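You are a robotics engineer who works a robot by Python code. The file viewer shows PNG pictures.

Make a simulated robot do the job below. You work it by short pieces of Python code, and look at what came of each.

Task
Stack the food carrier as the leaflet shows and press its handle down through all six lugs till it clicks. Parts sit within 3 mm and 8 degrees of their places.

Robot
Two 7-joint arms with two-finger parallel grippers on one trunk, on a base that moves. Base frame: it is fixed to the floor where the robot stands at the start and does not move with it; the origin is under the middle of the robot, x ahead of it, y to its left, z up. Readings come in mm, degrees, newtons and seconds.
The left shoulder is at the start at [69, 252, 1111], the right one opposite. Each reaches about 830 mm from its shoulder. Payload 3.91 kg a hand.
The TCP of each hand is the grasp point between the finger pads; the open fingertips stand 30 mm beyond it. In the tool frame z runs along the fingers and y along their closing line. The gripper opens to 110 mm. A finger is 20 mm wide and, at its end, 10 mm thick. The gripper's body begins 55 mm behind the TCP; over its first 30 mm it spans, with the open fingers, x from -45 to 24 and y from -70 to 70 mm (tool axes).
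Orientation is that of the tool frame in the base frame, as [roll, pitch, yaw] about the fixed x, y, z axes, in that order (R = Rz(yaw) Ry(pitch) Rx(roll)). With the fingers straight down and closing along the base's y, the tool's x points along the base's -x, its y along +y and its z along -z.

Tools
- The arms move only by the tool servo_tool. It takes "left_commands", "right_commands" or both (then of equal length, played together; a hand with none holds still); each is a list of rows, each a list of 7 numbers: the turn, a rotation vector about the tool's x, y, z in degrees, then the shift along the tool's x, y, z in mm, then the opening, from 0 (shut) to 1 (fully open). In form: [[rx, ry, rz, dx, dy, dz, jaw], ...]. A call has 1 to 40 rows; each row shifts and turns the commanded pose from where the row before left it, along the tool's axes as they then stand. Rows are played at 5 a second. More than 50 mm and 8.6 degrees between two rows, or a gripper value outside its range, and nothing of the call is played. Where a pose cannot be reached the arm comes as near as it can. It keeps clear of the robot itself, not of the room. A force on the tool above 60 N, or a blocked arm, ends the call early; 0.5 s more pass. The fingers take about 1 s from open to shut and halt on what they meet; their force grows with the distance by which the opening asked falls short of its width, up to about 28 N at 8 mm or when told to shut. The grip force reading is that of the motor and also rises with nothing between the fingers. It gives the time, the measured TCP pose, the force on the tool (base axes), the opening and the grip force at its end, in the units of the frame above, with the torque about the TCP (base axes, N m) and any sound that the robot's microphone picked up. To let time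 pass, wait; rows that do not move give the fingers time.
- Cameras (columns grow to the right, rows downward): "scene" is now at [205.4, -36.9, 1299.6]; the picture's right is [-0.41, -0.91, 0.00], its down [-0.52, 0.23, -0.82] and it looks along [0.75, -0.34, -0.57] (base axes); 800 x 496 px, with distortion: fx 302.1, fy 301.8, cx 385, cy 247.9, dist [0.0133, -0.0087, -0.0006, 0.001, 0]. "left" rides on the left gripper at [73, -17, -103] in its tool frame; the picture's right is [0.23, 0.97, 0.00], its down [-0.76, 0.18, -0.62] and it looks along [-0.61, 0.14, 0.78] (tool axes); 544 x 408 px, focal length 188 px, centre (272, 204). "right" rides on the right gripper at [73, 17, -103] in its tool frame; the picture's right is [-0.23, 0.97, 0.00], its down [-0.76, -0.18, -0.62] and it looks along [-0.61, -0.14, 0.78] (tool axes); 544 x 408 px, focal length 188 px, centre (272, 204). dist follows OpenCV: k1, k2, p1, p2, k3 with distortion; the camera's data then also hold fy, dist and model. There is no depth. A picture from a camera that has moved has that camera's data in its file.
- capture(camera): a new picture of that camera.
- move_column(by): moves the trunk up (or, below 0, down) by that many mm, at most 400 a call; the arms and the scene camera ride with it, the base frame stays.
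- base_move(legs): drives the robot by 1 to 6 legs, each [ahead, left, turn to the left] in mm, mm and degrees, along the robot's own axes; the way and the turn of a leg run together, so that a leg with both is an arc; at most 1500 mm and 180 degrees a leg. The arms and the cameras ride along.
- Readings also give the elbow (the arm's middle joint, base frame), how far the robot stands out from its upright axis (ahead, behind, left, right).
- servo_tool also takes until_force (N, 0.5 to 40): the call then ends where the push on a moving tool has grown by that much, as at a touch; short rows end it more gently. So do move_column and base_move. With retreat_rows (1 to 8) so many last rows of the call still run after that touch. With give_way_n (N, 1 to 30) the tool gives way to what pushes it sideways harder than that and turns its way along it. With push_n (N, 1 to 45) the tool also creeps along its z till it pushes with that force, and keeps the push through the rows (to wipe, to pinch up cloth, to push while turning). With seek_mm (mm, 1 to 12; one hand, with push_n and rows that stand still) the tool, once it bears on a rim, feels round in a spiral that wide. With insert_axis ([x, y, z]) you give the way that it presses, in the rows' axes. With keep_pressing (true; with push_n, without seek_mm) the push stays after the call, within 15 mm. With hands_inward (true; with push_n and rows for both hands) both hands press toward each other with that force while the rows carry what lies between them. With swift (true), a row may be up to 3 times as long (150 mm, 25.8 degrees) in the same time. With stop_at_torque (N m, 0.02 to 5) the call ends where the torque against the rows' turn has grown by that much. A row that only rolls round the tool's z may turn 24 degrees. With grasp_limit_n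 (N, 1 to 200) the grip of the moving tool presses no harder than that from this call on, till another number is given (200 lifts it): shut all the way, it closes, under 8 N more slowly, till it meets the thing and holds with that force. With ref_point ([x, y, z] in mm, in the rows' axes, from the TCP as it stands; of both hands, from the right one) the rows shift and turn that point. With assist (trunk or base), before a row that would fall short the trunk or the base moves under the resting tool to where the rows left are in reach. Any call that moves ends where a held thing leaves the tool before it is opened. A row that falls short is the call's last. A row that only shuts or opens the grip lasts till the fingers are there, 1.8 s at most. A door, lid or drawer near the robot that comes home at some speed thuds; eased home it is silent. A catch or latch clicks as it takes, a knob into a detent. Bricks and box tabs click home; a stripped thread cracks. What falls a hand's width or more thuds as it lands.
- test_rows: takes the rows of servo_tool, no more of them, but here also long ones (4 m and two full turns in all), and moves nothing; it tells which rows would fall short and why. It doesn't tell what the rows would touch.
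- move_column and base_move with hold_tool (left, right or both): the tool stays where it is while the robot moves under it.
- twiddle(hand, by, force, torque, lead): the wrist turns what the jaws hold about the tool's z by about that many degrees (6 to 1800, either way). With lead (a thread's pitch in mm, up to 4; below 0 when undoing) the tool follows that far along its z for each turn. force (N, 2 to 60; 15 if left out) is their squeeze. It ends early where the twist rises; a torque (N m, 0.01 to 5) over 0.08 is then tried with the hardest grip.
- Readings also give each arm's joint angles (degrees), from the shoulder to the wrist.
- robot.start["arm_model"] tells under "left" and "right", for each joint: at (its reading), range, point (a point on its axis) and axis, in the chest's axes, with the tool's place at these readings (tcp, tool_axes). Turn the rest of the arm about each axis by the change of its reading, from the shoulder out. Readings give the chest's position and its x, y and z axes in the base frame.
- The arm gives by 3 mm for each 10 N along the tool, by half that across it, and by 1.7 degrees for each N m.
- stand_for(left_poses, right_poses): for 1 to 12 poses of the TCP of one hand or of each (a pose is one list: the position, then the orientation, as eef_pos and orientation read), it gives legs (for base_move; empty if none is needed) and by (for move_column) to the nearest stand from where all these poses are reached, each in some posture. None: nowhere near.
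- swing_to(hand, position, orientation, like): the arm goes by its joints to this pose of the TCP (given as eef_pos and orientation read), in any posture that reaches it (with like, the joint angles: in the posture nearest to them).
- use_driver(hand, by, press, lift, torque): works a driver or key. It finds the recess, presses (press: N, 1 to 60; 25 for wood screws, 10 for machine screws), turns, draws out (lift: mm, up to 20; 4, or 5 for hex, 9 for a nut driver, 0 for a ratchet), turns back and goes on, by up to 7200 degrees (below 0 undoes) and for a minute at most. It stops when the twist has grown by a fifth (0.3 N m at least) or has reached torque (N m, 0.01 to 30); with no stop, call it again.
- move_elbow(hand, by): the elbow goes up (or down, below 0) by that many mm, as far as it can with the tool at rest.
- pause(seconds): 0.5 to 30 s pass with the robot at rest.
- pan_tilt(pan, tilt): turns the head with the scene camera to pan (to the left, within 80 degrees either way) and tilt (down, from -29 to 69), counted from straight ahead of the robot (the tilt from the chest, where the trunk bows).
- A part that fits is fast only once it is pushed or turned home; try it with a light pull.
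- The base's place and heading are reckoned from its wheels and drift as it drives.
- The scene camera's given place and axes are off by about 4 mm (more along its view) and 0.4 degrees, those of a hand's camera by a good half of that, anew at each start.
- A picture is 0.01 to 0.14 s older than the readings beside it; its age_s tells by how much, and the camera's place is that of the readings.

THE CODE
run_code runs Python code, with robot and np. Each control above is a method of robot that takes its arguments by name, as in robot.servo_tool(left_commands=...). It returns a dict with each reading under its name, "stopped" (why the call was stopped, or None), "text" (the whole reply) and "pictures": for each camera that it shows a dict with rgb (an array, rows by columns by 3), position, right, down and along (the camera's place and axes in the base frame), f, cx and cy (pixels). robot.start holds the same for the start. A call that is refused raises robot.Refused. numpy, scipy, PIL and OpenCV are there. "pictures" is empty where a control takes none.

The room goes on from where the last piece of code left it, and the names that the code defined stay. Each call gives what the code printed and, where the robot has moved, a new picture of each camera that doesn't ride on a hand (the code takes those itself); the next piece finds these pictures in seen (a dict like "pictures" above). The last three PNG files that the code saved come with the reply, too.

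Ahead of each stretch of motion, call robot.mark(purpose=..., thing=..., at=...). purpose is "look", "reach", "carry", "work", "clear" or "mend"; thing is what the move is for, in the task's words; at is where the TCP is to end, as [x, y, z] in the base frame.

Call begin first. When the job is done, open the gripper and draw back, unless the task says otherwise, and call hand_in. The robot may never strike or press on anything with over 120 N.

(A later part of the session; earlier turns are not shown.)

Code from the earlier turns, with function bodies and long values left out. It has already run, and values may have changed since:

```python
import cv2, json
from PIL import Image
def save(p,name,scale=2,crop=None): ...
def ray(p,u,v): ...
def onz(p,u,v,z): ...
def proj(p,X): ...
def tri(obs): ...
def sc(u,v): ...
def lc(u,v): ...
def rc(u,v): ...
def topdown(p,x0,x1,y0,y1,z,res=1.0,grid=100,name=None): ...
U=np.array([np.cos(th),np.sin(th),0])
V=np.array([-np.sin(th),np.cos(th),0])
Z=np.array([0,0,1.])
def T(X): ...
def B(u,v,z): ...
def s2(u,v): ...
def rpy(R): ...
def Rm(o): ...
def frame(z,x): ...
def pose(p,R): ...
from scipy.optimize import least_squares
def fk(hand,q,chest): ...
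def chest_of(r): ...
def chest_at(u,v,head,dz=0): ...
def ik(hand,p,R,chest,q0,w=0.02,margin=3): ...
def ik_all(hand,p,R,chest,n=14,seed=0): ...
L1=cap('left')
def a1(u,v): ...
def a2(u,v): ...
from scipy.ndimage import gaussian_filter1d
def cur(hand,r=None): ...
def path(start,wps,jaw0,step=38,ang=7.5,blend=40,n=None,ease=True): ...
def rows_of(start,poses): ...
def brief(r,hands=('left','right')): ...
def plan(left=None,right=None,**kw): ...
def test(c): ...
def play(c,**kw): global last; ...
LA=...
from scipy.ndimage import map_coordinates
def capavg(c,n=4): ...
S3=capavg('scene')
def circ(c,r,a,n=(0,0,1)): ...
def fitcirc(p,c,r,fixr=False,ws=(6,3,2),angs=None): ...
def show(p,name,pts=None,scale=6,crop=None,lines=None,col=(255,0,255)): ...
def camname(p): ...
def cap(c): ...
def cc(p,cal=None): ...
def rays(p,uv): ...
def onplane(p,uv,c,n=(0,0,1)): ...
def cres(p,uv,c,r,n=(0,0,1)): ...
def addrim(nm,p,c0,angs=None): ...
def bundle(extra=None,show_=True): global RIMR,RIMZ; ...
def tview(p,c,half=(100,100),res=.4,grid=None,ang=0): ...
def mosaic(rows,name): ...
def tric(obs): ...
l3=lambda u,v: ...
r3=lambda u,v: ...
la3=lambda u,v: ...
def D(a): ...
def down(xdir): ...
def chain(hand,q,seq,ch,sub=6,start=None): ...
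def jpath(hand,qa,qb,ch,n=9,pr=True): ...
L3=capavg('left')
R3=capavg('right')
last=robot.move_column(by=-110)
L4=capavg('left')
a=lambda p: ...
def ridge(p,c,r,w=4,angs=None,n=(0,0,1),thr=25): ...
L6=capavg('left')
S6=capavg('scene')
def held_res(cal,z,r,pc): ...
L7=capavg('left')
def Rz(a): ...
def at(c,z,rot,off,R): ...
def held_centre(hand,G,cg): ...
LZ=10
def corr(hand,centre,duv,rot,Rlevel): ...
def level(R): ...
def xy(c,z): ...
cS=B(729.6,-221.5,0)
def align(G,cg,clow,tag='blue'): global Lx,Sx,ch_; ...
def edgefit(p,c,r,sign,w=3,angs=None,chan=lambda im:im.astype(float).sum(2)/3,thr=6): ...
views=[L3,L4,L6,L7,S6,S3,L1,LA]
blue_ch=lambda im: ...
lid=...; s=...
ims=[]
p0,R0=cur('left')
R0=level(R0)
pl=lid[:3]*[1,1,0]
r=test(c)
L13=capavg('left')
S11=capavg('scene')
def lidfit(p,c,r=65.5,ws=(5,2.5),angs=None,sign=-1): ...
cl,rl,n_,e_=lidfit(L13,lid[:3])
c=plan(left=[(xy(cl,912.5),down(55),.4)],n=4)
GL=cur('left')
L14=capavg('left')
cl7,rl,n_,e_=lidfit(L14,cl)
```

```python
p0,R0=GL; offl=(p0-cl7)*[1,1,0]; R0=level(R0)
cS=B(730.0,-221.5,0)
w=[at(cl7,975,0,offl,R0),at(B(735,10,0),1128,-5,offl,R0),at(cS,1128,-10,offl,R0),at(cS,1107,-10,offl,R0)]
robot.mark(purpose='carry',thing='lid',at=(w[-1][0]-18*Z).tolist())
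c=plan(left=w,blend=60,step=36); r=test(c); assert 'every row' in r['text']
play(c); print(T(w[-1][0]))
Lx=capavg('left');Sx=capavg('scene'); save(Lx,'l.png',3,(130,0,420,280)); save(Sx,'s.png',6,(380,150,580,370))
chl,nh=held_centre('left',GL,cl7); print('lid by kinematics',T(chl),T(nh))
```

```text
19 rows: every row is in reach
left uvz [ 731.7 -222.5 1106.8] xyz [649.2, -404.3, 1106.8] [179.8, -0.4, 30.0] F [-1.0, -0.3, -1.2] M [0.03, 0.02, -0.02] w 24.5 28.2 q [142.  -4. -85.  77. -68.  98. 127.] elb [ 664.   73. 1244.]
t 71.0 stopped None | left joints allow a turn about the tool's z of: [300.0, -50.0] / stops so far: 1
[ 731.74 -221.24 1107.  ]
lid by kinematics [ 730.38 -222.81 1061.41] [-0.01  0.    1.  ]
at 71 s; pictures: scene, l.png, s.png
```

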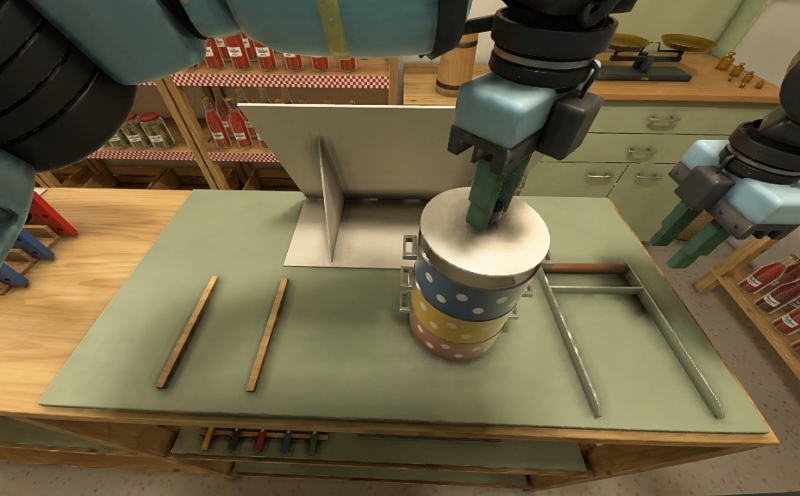

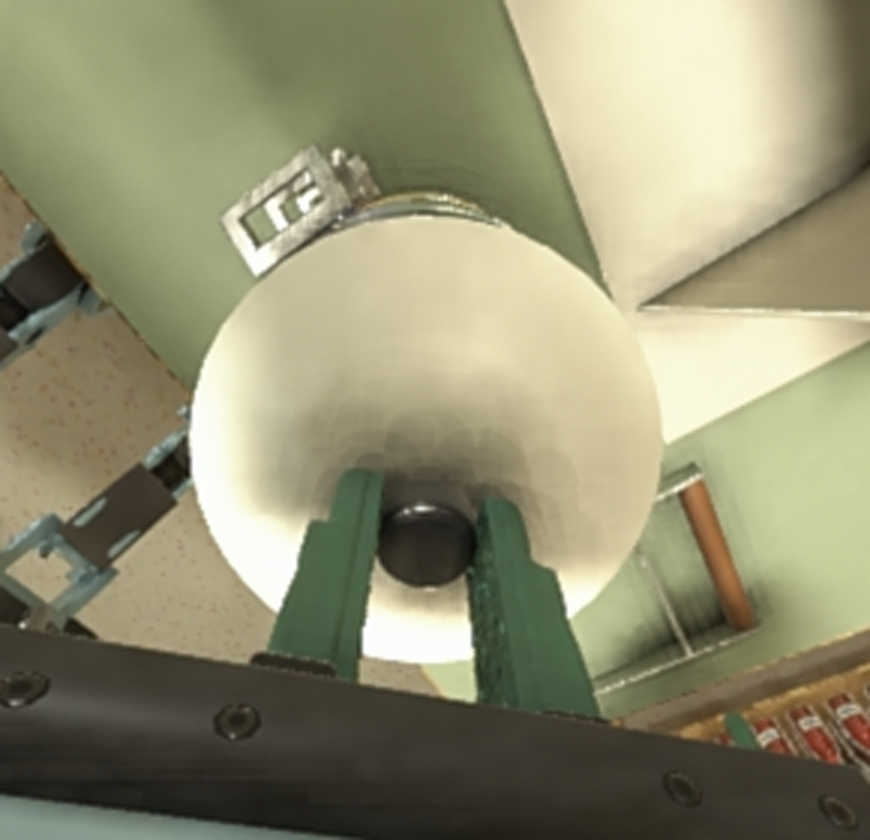

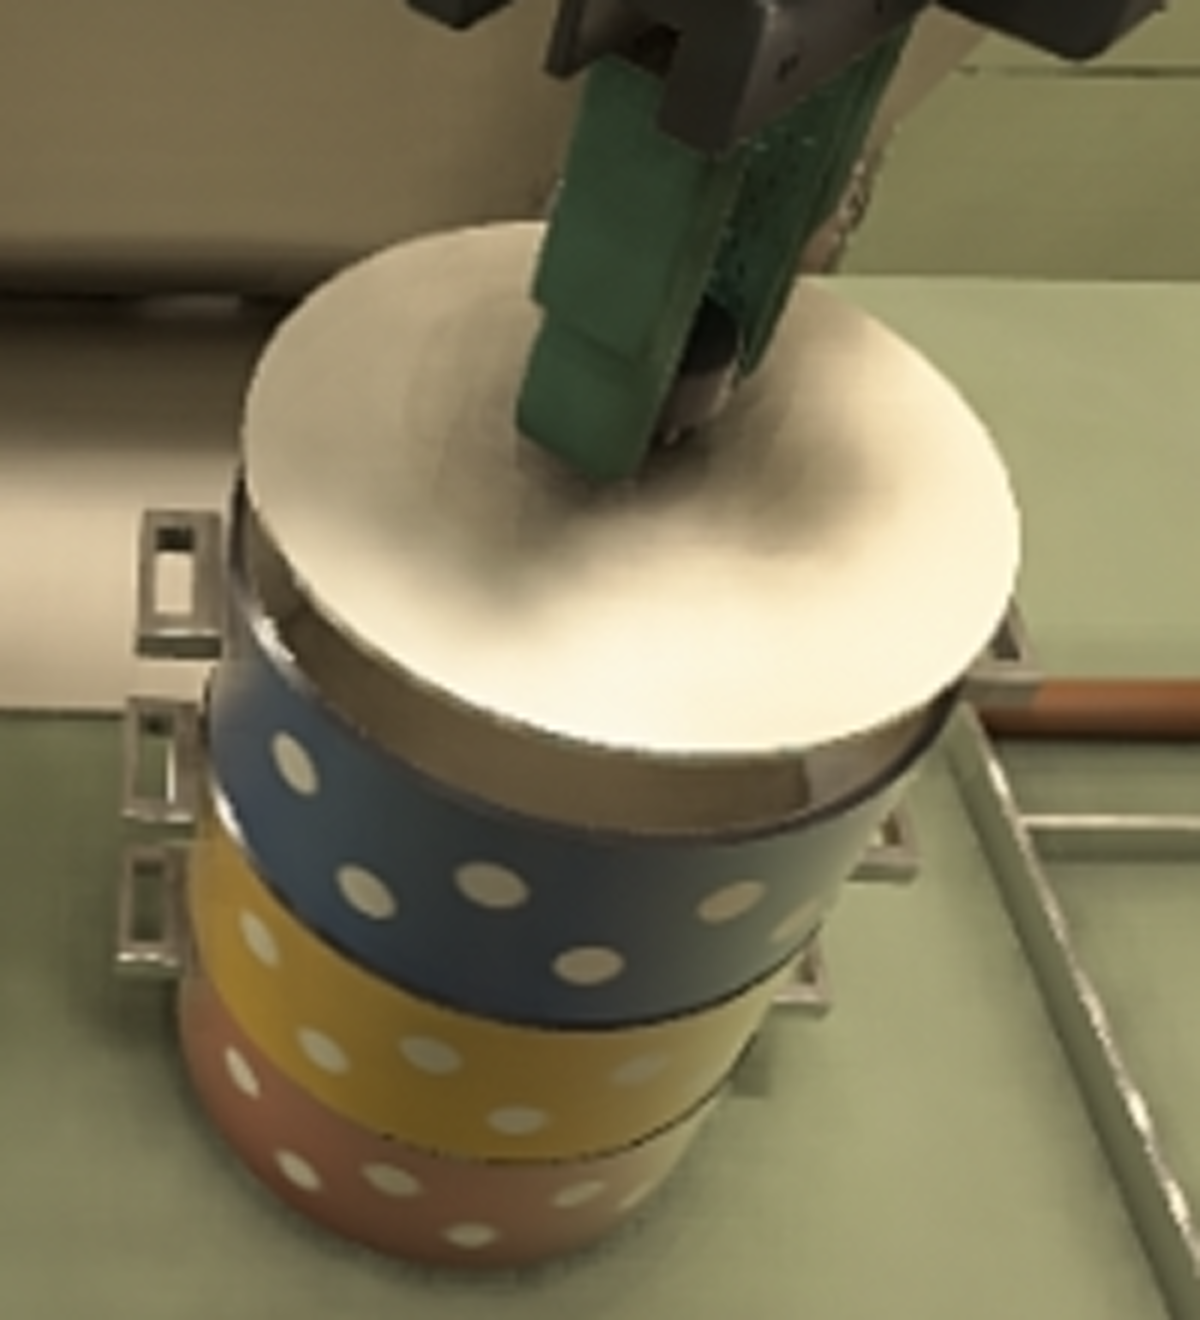

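```python
print('left lid',[T(x) if i==0 else x for i,x in enumerate(lidfit(Lx,chl,angs=np.r_[np.arange(-60,140,5.)]))])
print('scene lid',[T(x) if i==0 else x for i,x in enumerate(lidfit(Sx,chl,angs=np.r_[np.arange(20,90,5.),np.arange(200,330,5.)]))])
print('scene blue',T(fitcirc(cc(Sx),xy(cS,1039.1),64.4,fixr=True,ws=(2,1.5),angs=np.arange(100,250,3.))[0]))
mosaic([[tview(p,xy(cS,z)+75*D(a)-LZ*Z,(24,16),.1,grid=5,ang=a-90) for p,z,a in [(Lx,1039.1,87.2),(Sx,1039.1,87.2),(S11,1039.1,87.2),(S11,1039.1,267.2)]]],'t.png')
```

```text
left lid [array([ 731.84, -222.57, 1061.41]), np.float64(65.30240510252278), 33, np.float64(0.10839138062022981)]
scene lid [array([ 732.86, -222.97, 1061.41]), np.float64(65.63802068128756), 37, np.float64(0.08520715185583286)]
scene blue [ 730.4 -221.9 1039.1]
at 71 s; pictures: t.png
```

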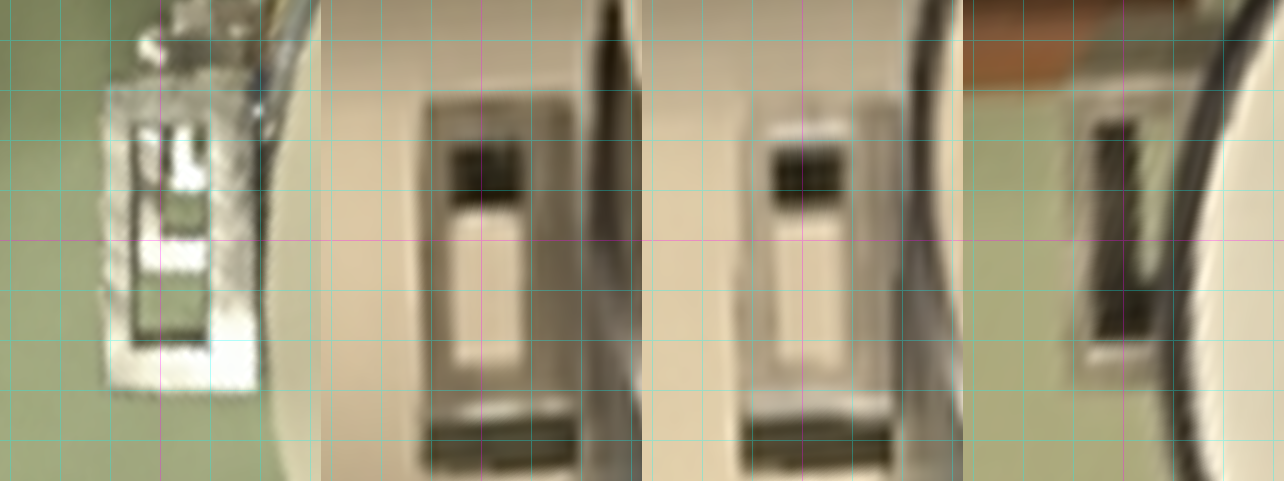

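```python
p0,R0=cur('left'); d=R0.T@(-1.2*U+0.5*V)
play({'left_commands':[[0,0,0,float(d[0]),float(d[1]),5,0]]+[[0,0,0,0,0,4,0]]*2+[[0,0,0,0,0,2.5,0]]*5},until_force=4)
Lx=capavg('left');Sx=capavg('scene'); save(Lx,'l.png',3,(130,0,420,280)); save(Sx,'s.png',6,(380,150,580,370))
chl,nh=held_centre('left',GL,cl7); print('lid by kinematics',T(chl),T(nh))
print('left lid',[T(x) if i==0 else x for i,x in enumerate(lidfit(Lx,chl,angs=np.r_[np.arange(-60,140,5.)]))])
print('scene lid',[T(x) if i==0 else x for i,x in enumerate(lidfit(Sx,chl,angs=np.r_[np.arange(20,90,5.),np.arange(200,330,5.)]))])
```

```text
left uvz [ 729.9 -220.6 1089.5] xyz [647.9, -402.0, 1089.5] [179.9, -0.4, 30.0] F [-0.3, -0.2, 0.3] M [0.05, 0.03, -0.02] w 24.5 28.4 q [141.  -4. -86.  80. -69.  96. 128.] elb [ 667.   75. 1236.]
t 72.9 stopped stopped in row 7 (left hand): the force on the tool changed by as much as was asked; the commanded pose now lies on the row's line, as far along as the tool got | left joints allow a turn about the tool's z of: [300.0, -50.0] / stops so far: 1 / stopped in row 7 (left hand): the force on the tool changed by as much as was asked; the commanded pose now lies on the row's line, as far along as the tool got
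lid by kinematics [ 728.47 -220.87 1044.11] [-0.01  0.    1.  ]
left lid [array([ 730.5 , -220.62, 1044.11]), np.float64(65.32546413257404), 36, np.float64(0.16470239304672088)]
scene lid [array([ 729.92, -220.94, 1044.11]), np.float64(65.25785468895346), 34, np.float64(0.08257438283332946)]
at 73 s; pictures: scene, l.png, s.png
```

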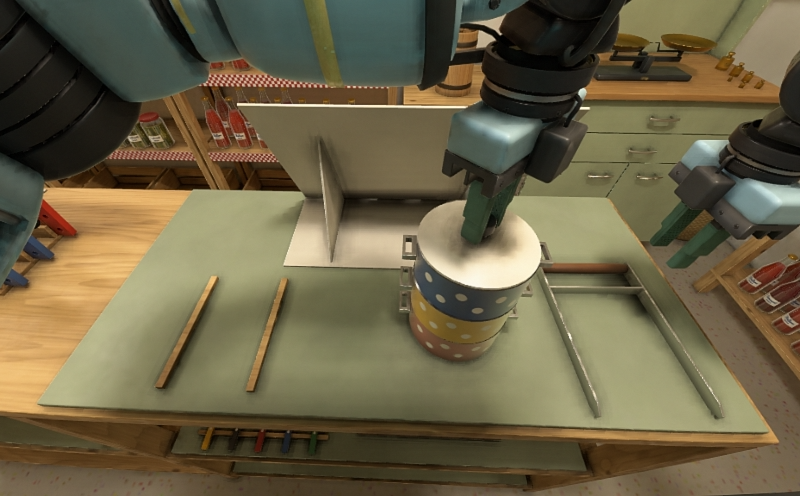

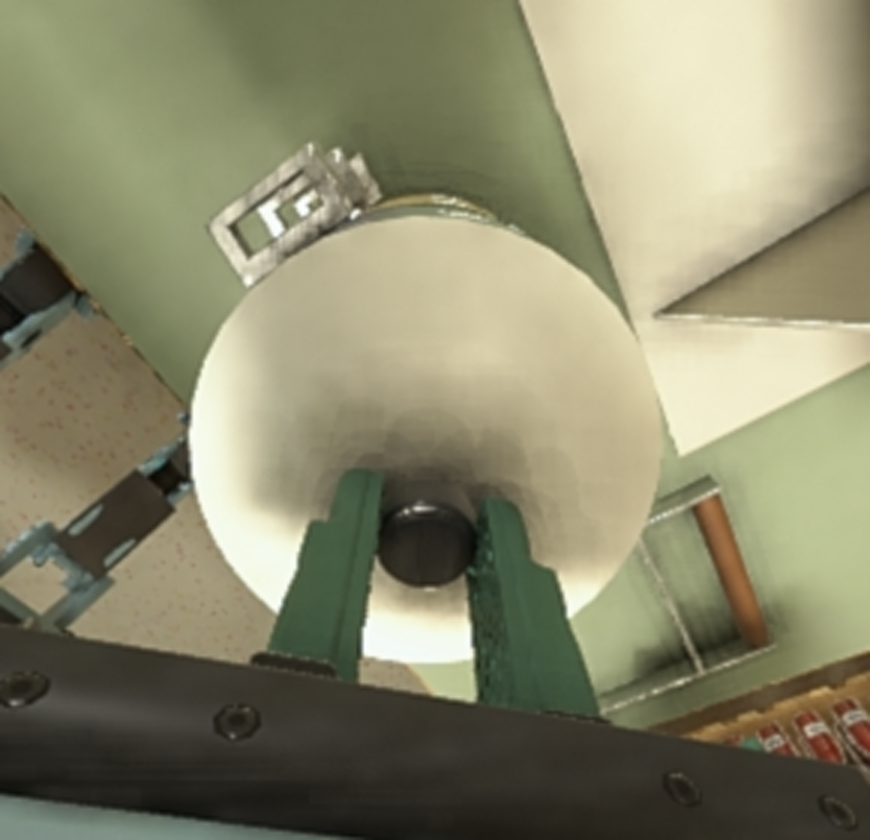

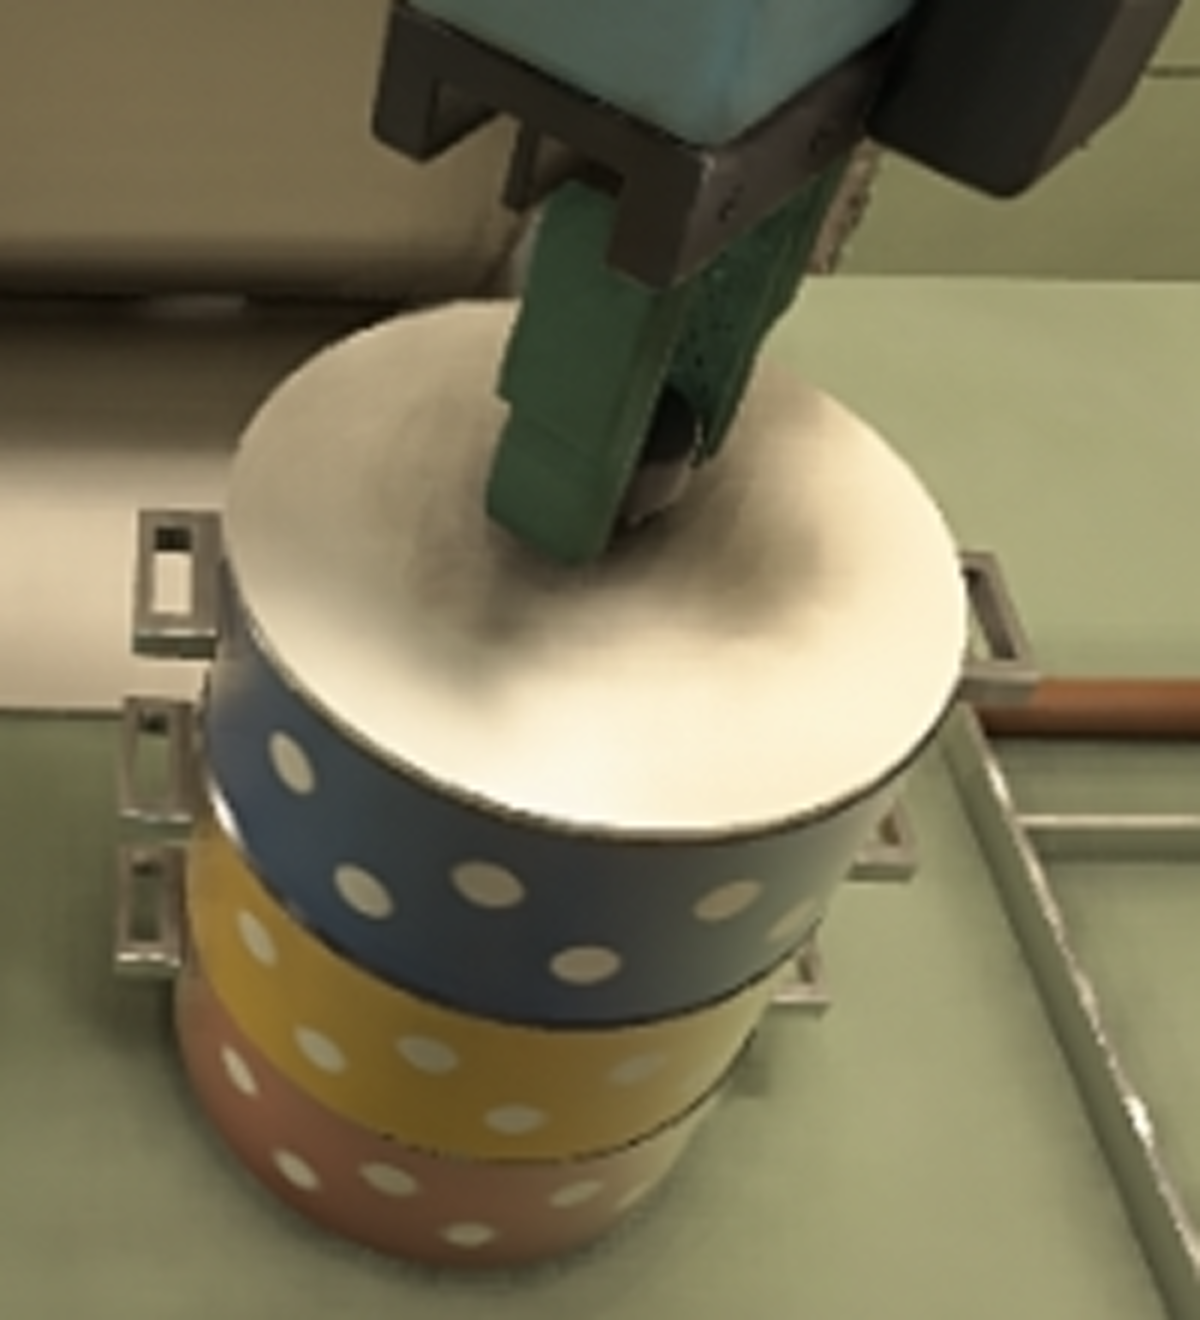

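```python
R10=capavg('right')
mosaic([[tview(p,B(725,-457,877),(140,95),.3,grid=20) for p in (R10,R3,Sx)]],'t.png')
save(R10,'r.png',4,(180,20,460,230))
print(brief(last))
```

```text
left uvz [ 729.9 -220.6 1089.5] xyz [647.9, -402.0, 1089.5] [179.9, -0.4, 30.0] F [-0.3, -0.2, 0.3] M [0.05, 0.03, -0.02] w 24.5 28.4 q [141.  -4. -86.  80. -69.  96. 128.] elb [ 667.   75. 1236.]
right uvz [ 771.3 -486.5 1010.2] xyz [619.1, -669.6, 1010.2] [179.5, 0.2, -103.6] F [0.5, -0.2, 0.0] M [0.0, 0.0, 0.01] w 27.2 0.1 q [ 116.   67.  -70.  110.   95. -106.  -46.] elb [ 547. -676. 1113.]
t 72.9 stopped stopped in row 7 (left hand): the force on the tool changed by as much as was asked; the commanded pose now lies on the row's line, as far along as the tool got | left joints allow a turn about the tool's z of: [300.0, -50.0] / stops so far: 1 / stopped in row 7 (left hand): the force on the tool changed by as much as was asked; the commanded pose now lies on the row's line, as far along as the tool got
None
at 73 s; pictures: t.png, r.png
```

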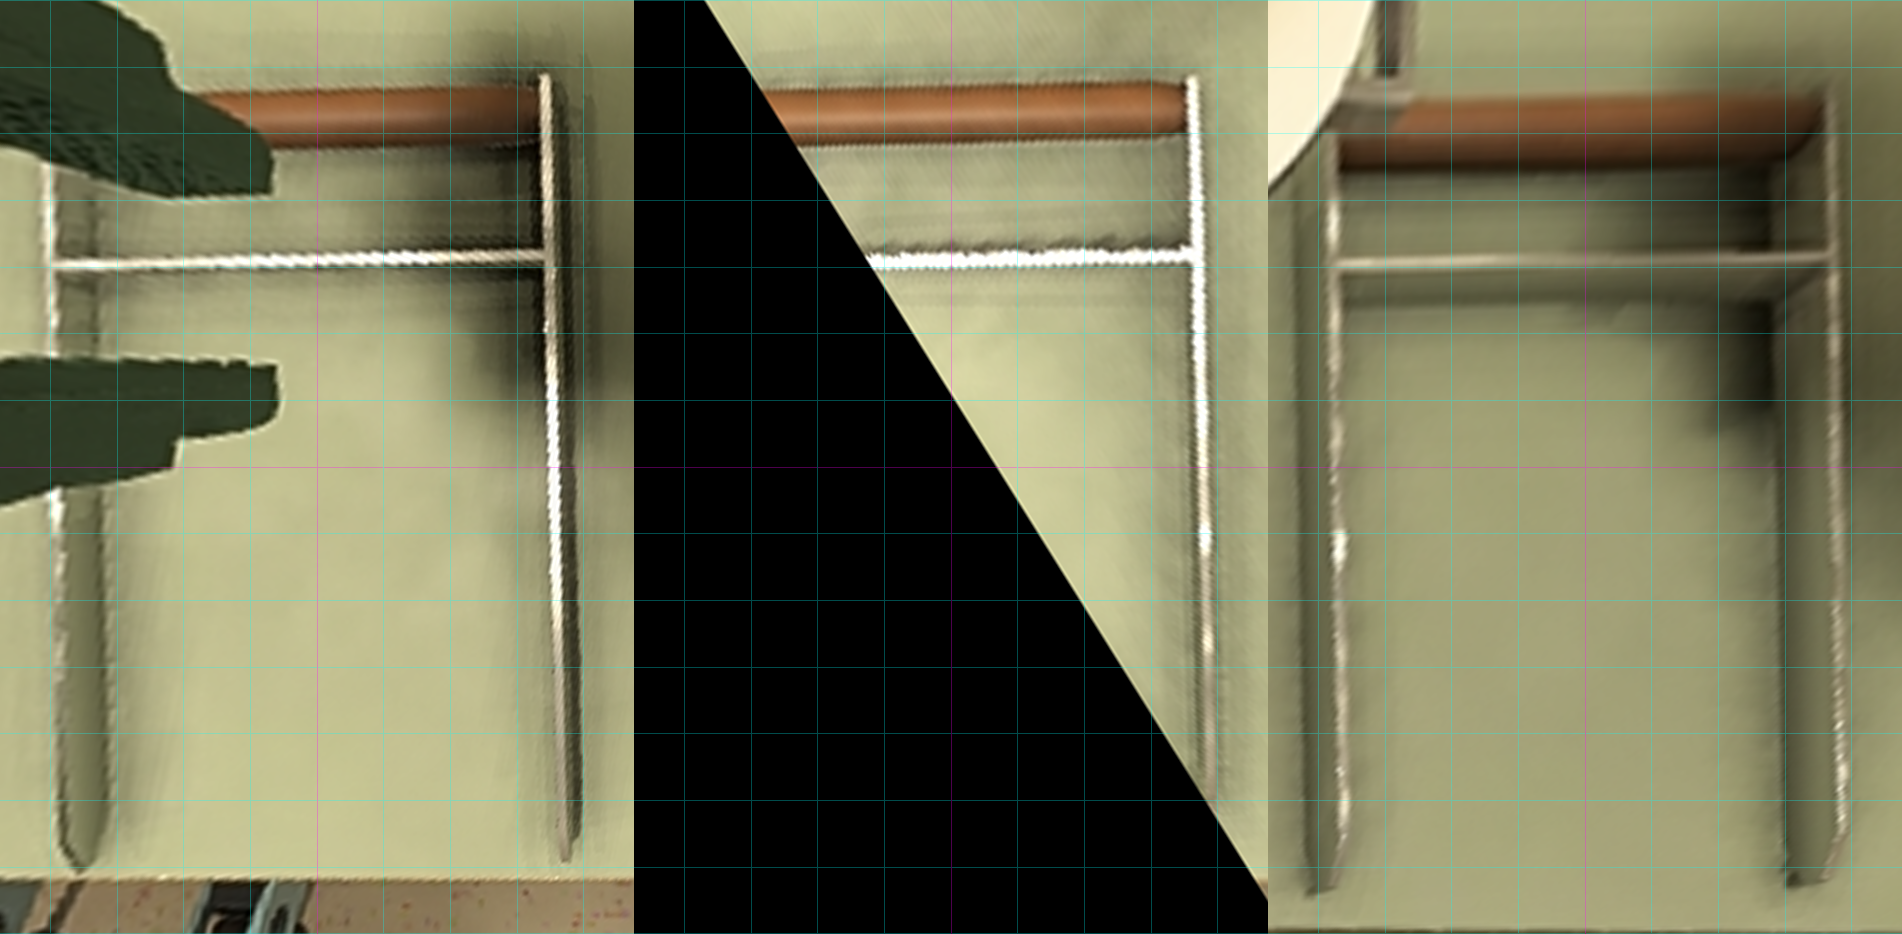

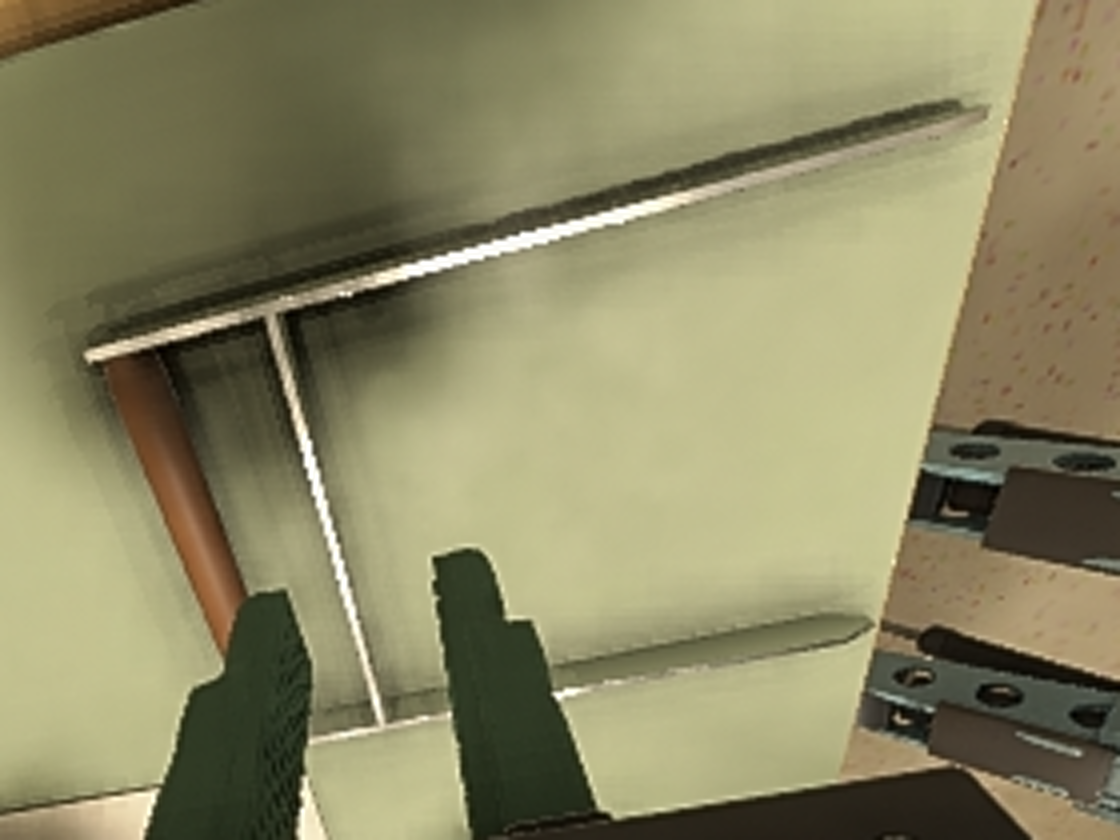

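```python
p0,R0=cur('left'); R0=level(R0)
VL=B(670,-28,1090)
robot.mark(purpose='clear',thing='lid',at=VL.tolist())
play({'left_commands':[[0,0,0,0,0,0,.42]]})
pg=B(787.5,-486,0)
c=plan(left=[(p0+42*Z,R0,.42),(B(690,-100,1125),down(22),.3),(VL,down(10),.2)],right=[(pg+925*Z,down(271.2),.22)],blend=25); r=test(c); assert 'every row' in r['text']
play(c)
R11=capavg('right');L15=capavg('left');S12=capavg('scene')
mosaic([[tview(p,B(770,-457,877),(90,95),.3,grid=20) for p in (R11,S12)]],'t.png')
save(L15,'l.png',2,(0,0,544,300))
```

```text
left uvz [ 730.3 -220.  1088.5] xyz [648.5, -401.5, 1088.5] [-180.0, -0.3, 30.0] F [0.1, -0.1, -0.2] M [0.01, -0.01, 0.01] w 46.8 0.0 q [141.  -4. -86.  80. -69.  96. 128.] elb [ 666.   75. 1236.]
t 73.5 stopped None | left joints allow a turn about the tool's z of: [300.0, -50.0] / stops so far: 1
9 rows: every row is in reach
left uvz [ 667.6  -27.  1091. ] xyz [637.9, -198.9, 1091.0] [179.5, -0.1, -5.1] F [-0.2, -0.2, -0.1] M [-0.02, -0.01, -0.02] w 21.7 0.0 q [139.  31. -79. 118. -65.  99.  99.] elb [ 634.  271. 1218.]
right uvz [ 787.2 -486.8  925.1] xyz [634.4, -674.0, 925.1] [179.7, -0.1, -103.7] F [-0.6, -0.9, -0.2] M [-0.04, -0.03, -0.01] w 24.3 0.1 q [106.  66. -74. 108.  87. -96. -48.] elb [ 543. -674. 1080.]
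t 76.0 stopped None | left joints allow a turn about the tool's z of: [270.0, -90.0] / right joints allow a turn about the tool's z of: [220.0, -120.0] / stops so far: 1
at 76 s; pictures: scene, t.png, l.png
```

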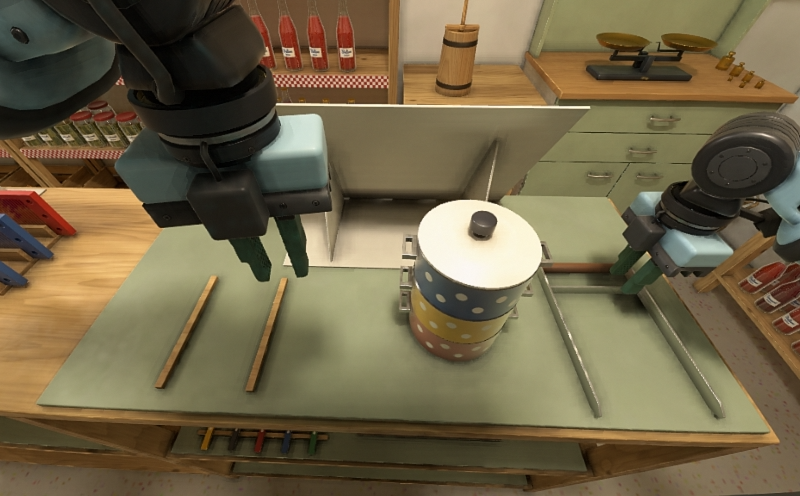

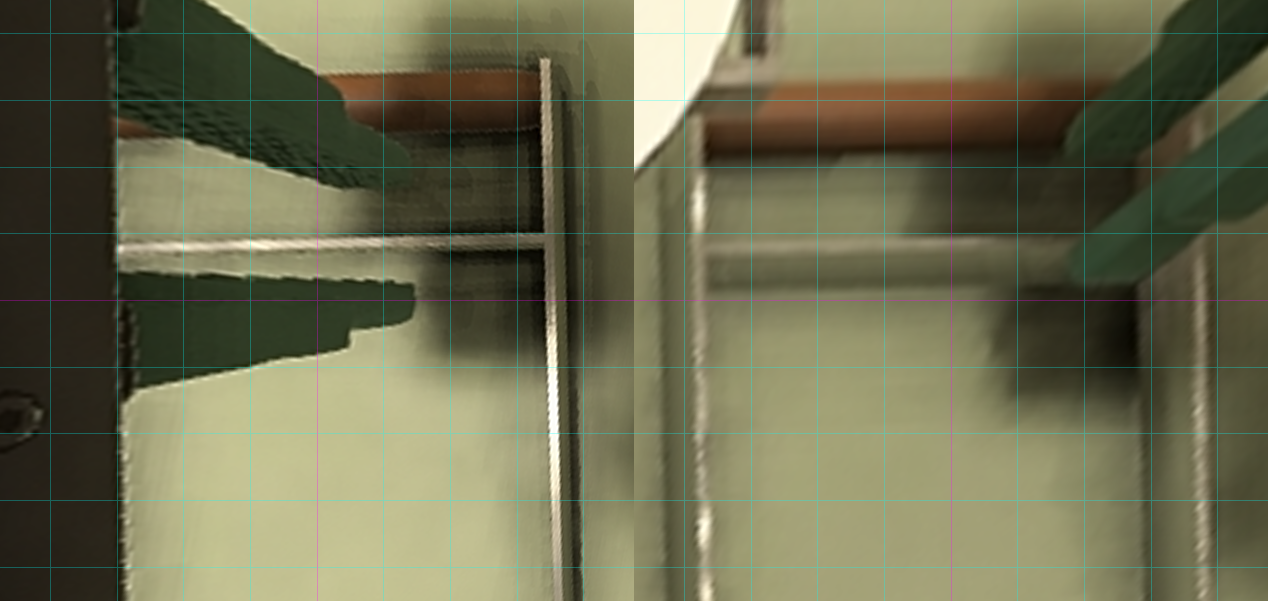

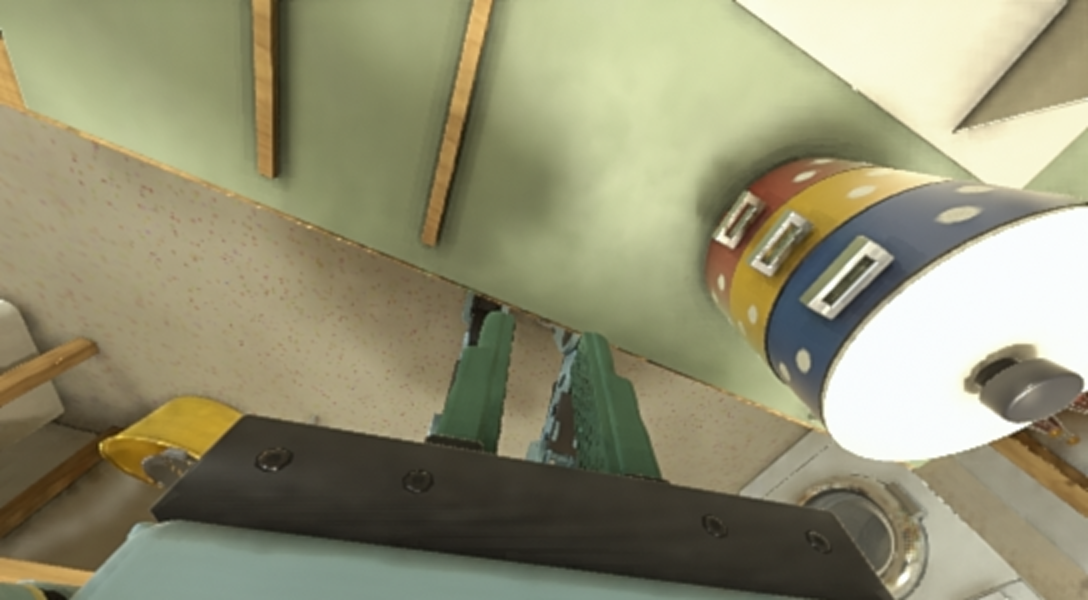

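```python
pg=B(787.3,-485,0)
robot.mark(purpose='reach',thing='handle',at=(pg+891.5*Z).tolist())
p0,R0=cur('right')
c=plan(right=[(pg+891.5*Z,down(271.2),.2)],n=6)
play(c,until_force=5)
R12=capavg('right'); save(R12,'r.png',4,(160,20,440,260))
```

```text
right uvz [ 787.9 -485.5  891.8] xyz [635.4, -672.9, 891.8] [-179.9, -0.1, -104.0] F [0.2, -1.9, 2.4] M [0.0, 0.05, 0.04] w 22.2 0.0 q [104.  67. -77. 108.  84. -91. -48.] elb [ 540. -676. 1080.]
t 77.8 stopped None | right joints allow a turn about the tool's z of: [220.0, -120.0] / stops so far: 1
at 78 s; pictures: scene, r.png
```

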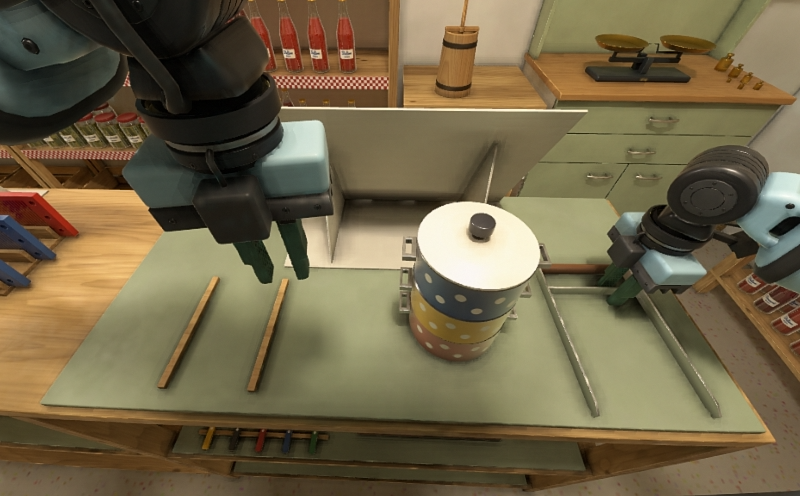

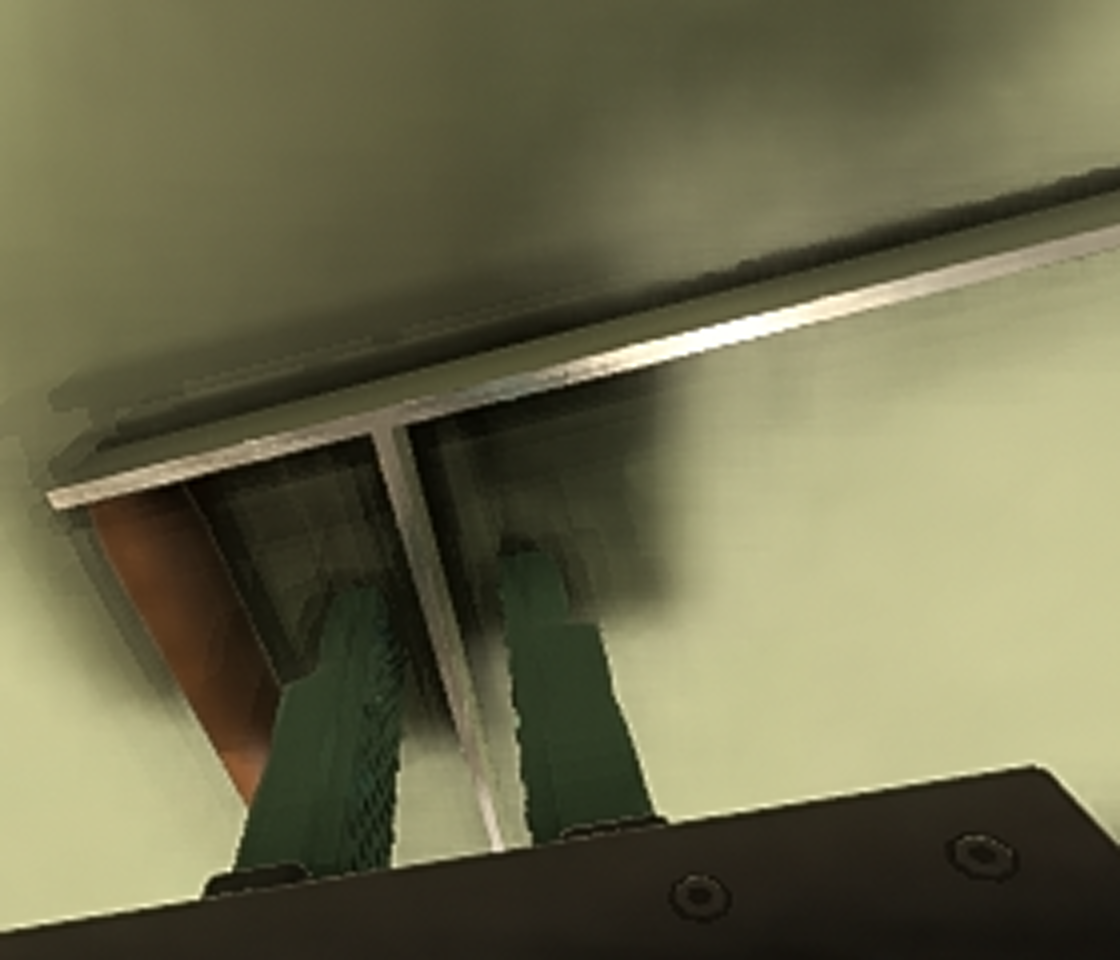

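```python
play({'right_commands':[[0,0,0,0,0,-1.5,.17],[0,0,0,0,0,0,0]]}); GH=cur('right')
R13=capavg('right'); save(R13,'r.png',2,(0,0,544,300))
mosaic([[tview(R13,B(750,-470,z),(110,95),.25,grid=20) for z in (879.5,)]],'t.png')
```

```text
right uvz [ 787.9 -485.4  892.2] xyz [635.4, -672.8, 892.2] [-179.9, -0.1, -104.0] F [0.0, 0.7, 0.2] M [-0.05, 0.06, 0.01] w 2.8 27.9 q [104.  67. -77. 108.  84. -91. -48.] elb [ 540. -676. 1080.]
t 78.5 stopped None | right joints allow a turn about the tool's z of: [220.0, -120.0] / stops so far: 1
at 79 s; pictures: scene, r.png, t.png
```

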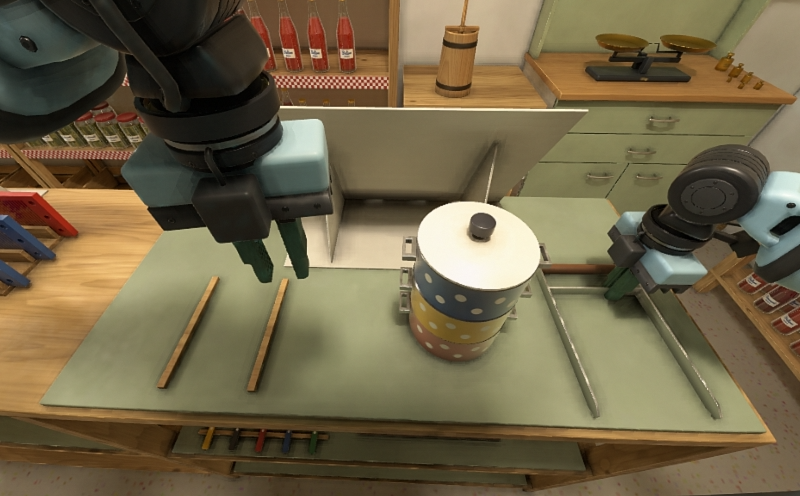

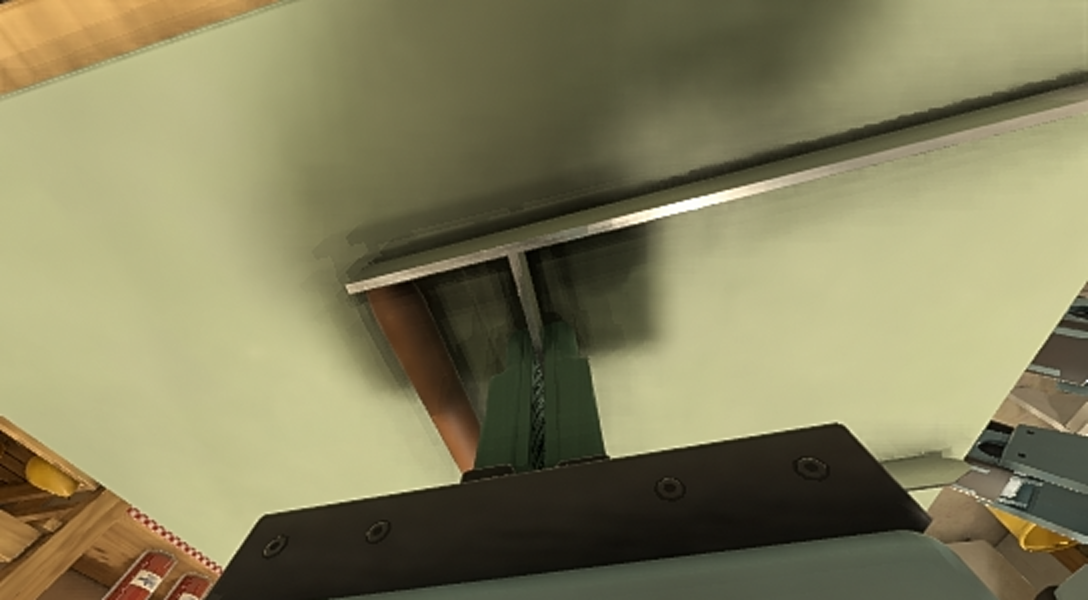

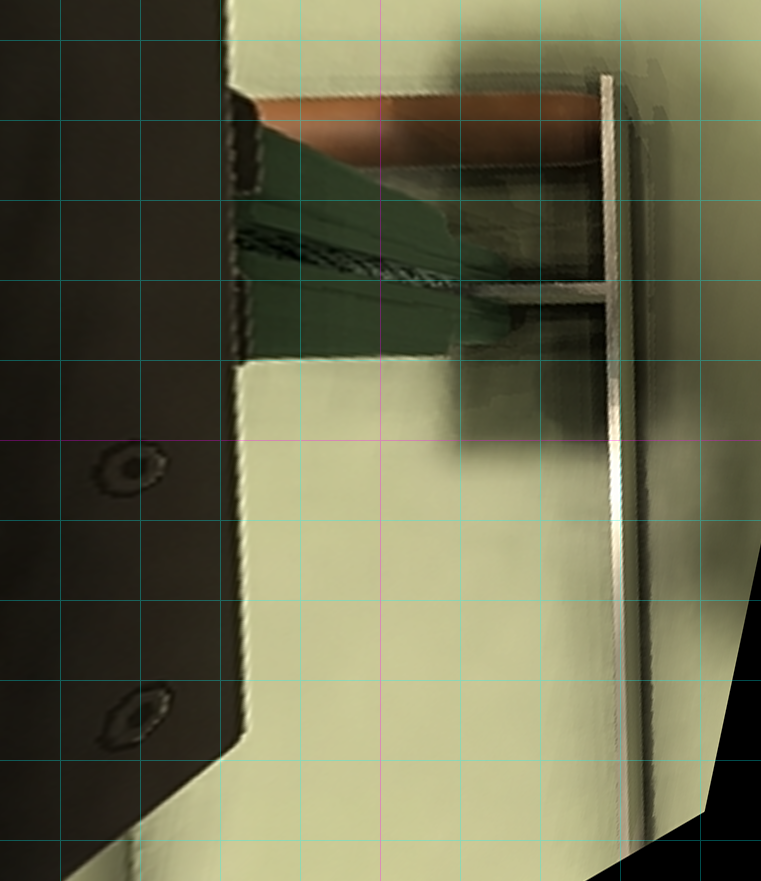

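```python
HC=np.array([-32,0,21.7]); HL=184.5   # crossbar's middle in the tool frame; legs run along +y
def tips(p,R): return [p+R@(HC+[s*74.3,HL,0]) for s in (-1,1)]   # left, right
def pitched(a,yaw=0): # a=0 fingers down, a=90 fingers ahead
    return frame(np.sin(np.radians(a))*D(yaw)-np.cos(np.radians(a))*Z,D(yaw-90))
p0,R0=cur('right')
w=[(p0+45*Z,pitched(0,1),0),(B(775,-490,1090),pitched(60,0),0)]
ps=path((p0,R0),w,0,step=30,ang=6.5,blend=20)
print([T(tips(p,R)[0]).round().tolist() for p,R,j in ps])
c=plan(right=w,step=30,ang=6.5,blend=20); r=test(c); assert 'every row' in r['text']
robot.mark(purpose='carry',thing='handle',at=w[-1][0].tolist())
play(c)
R14=capavg('right')
Image.fromarray(np.hstack([cv2.resize(p['rgb'][60:280,150:544],None,fx=2,fy=2,interpolation=cv2.INTER_CUBIC) for p in (R13,R14)])).save('r.png')
```

```text
[[602.0, -382.0, 885.0], [601.0, -382.0, 913.0], [603.0, -382.0, 912.0], [607.0, -383.0, 908.0], [613.0, -383.0, 905.0], [621.0, -383.0, 903.0], [631.0, -383.0, 902.0], [642.0, -383.0, 903.0], [654.0, -383.0, 904.0], [668.0, -383.0, 907.0], [684.0, -384.0, 912.0], [696.0, -384.0, 917.0], [702.0, -384.0, 919.0]]
13 rows: every row is in reach
right uvz [ 774.1 -490.3 1089.4] xyz [620.8, -673.9, 1089.4] [-119.8, 0.3, -105.0] F [-0.1, 0.3, -2.1] M [-0.03, 0.05, 0.01] w 2.5 27.7 q [108.  91. -62. 142.  53. -66. -28.] elb [ 410. -717. 1123.]
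t 81.6 stopped None | right joints allow a turn about the tool's z of: [200.0, -140.0] / stops so far: 1
at 82 s; pictures: scene, r.png
```

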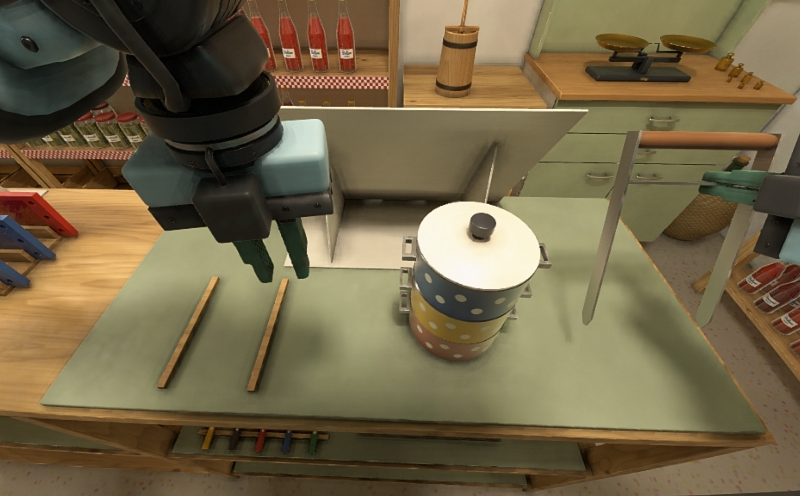

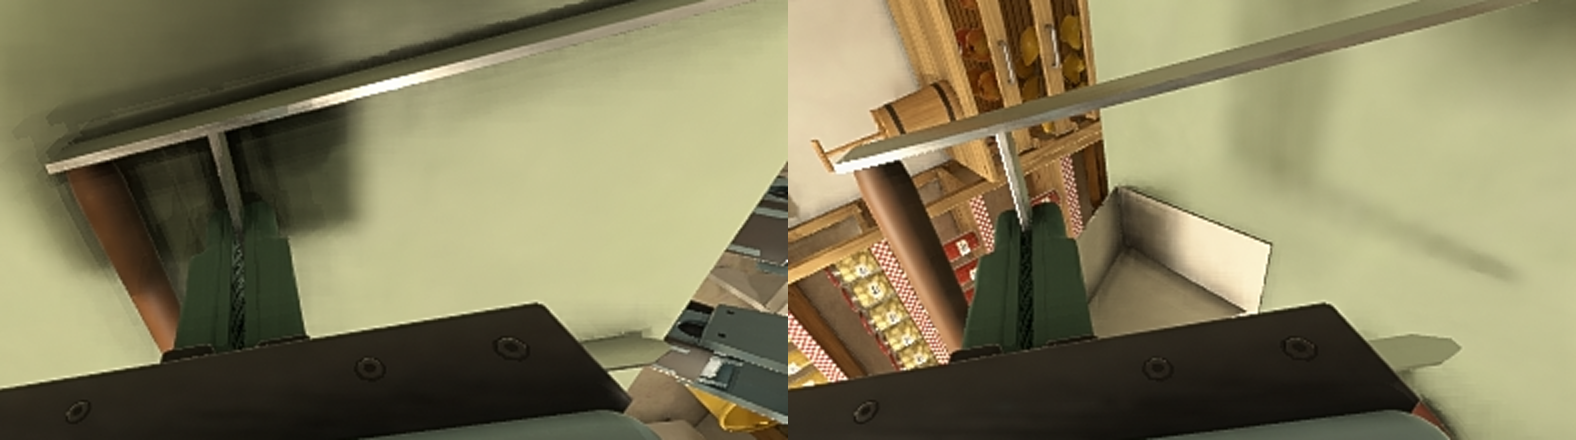

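```python
robot.mark(purpose='carry',thing='handle',at=(cur('right')[0]-220*D(2.3)).tolist())
last=robot.base_move(legs=[[-220,0,0]],hold_tool='left'); brief(last); print(last['robot x, y, heading'],last['chest position'])
S13=capavg('scene');L16=capavg('left'); save(L16,'l.png',2,(0,0,544,300)); save(S13,'s.png',5,(330,90,600,300))
```

```text
left uvz [ 675.7  -28.7 1090.5] xyz [645.3, -202.6, 1090.5] [179.6, 0.2, -5.3] F [0.0, 0.1, 0.8] M [0.01, -0.02, 0.03] w 21.7 0.1 q [134.  15. -85.  65. -80. 104.  59.] elb [ 462.  180. 1203.]
right uvz [ 559.7 -498.8 1090.8] xyz [411.5, -626.7, 1090.8] [-119.9, 0.2, -105.1] F [0.2, -0.4, -1.8] M [-0.05, 0.09, 0.01] w 2.5 28.1 q [108.  91. -62. 142.  53. -66. -29.] elb [ 196. -729. 1126.]
t 86.5 stopped None | stops so far: 1
[40.3, -160.6, -13.0] [93.8, -173.2, 1123.0]
at 87 s; pictures: scene, l.png, s.png
```

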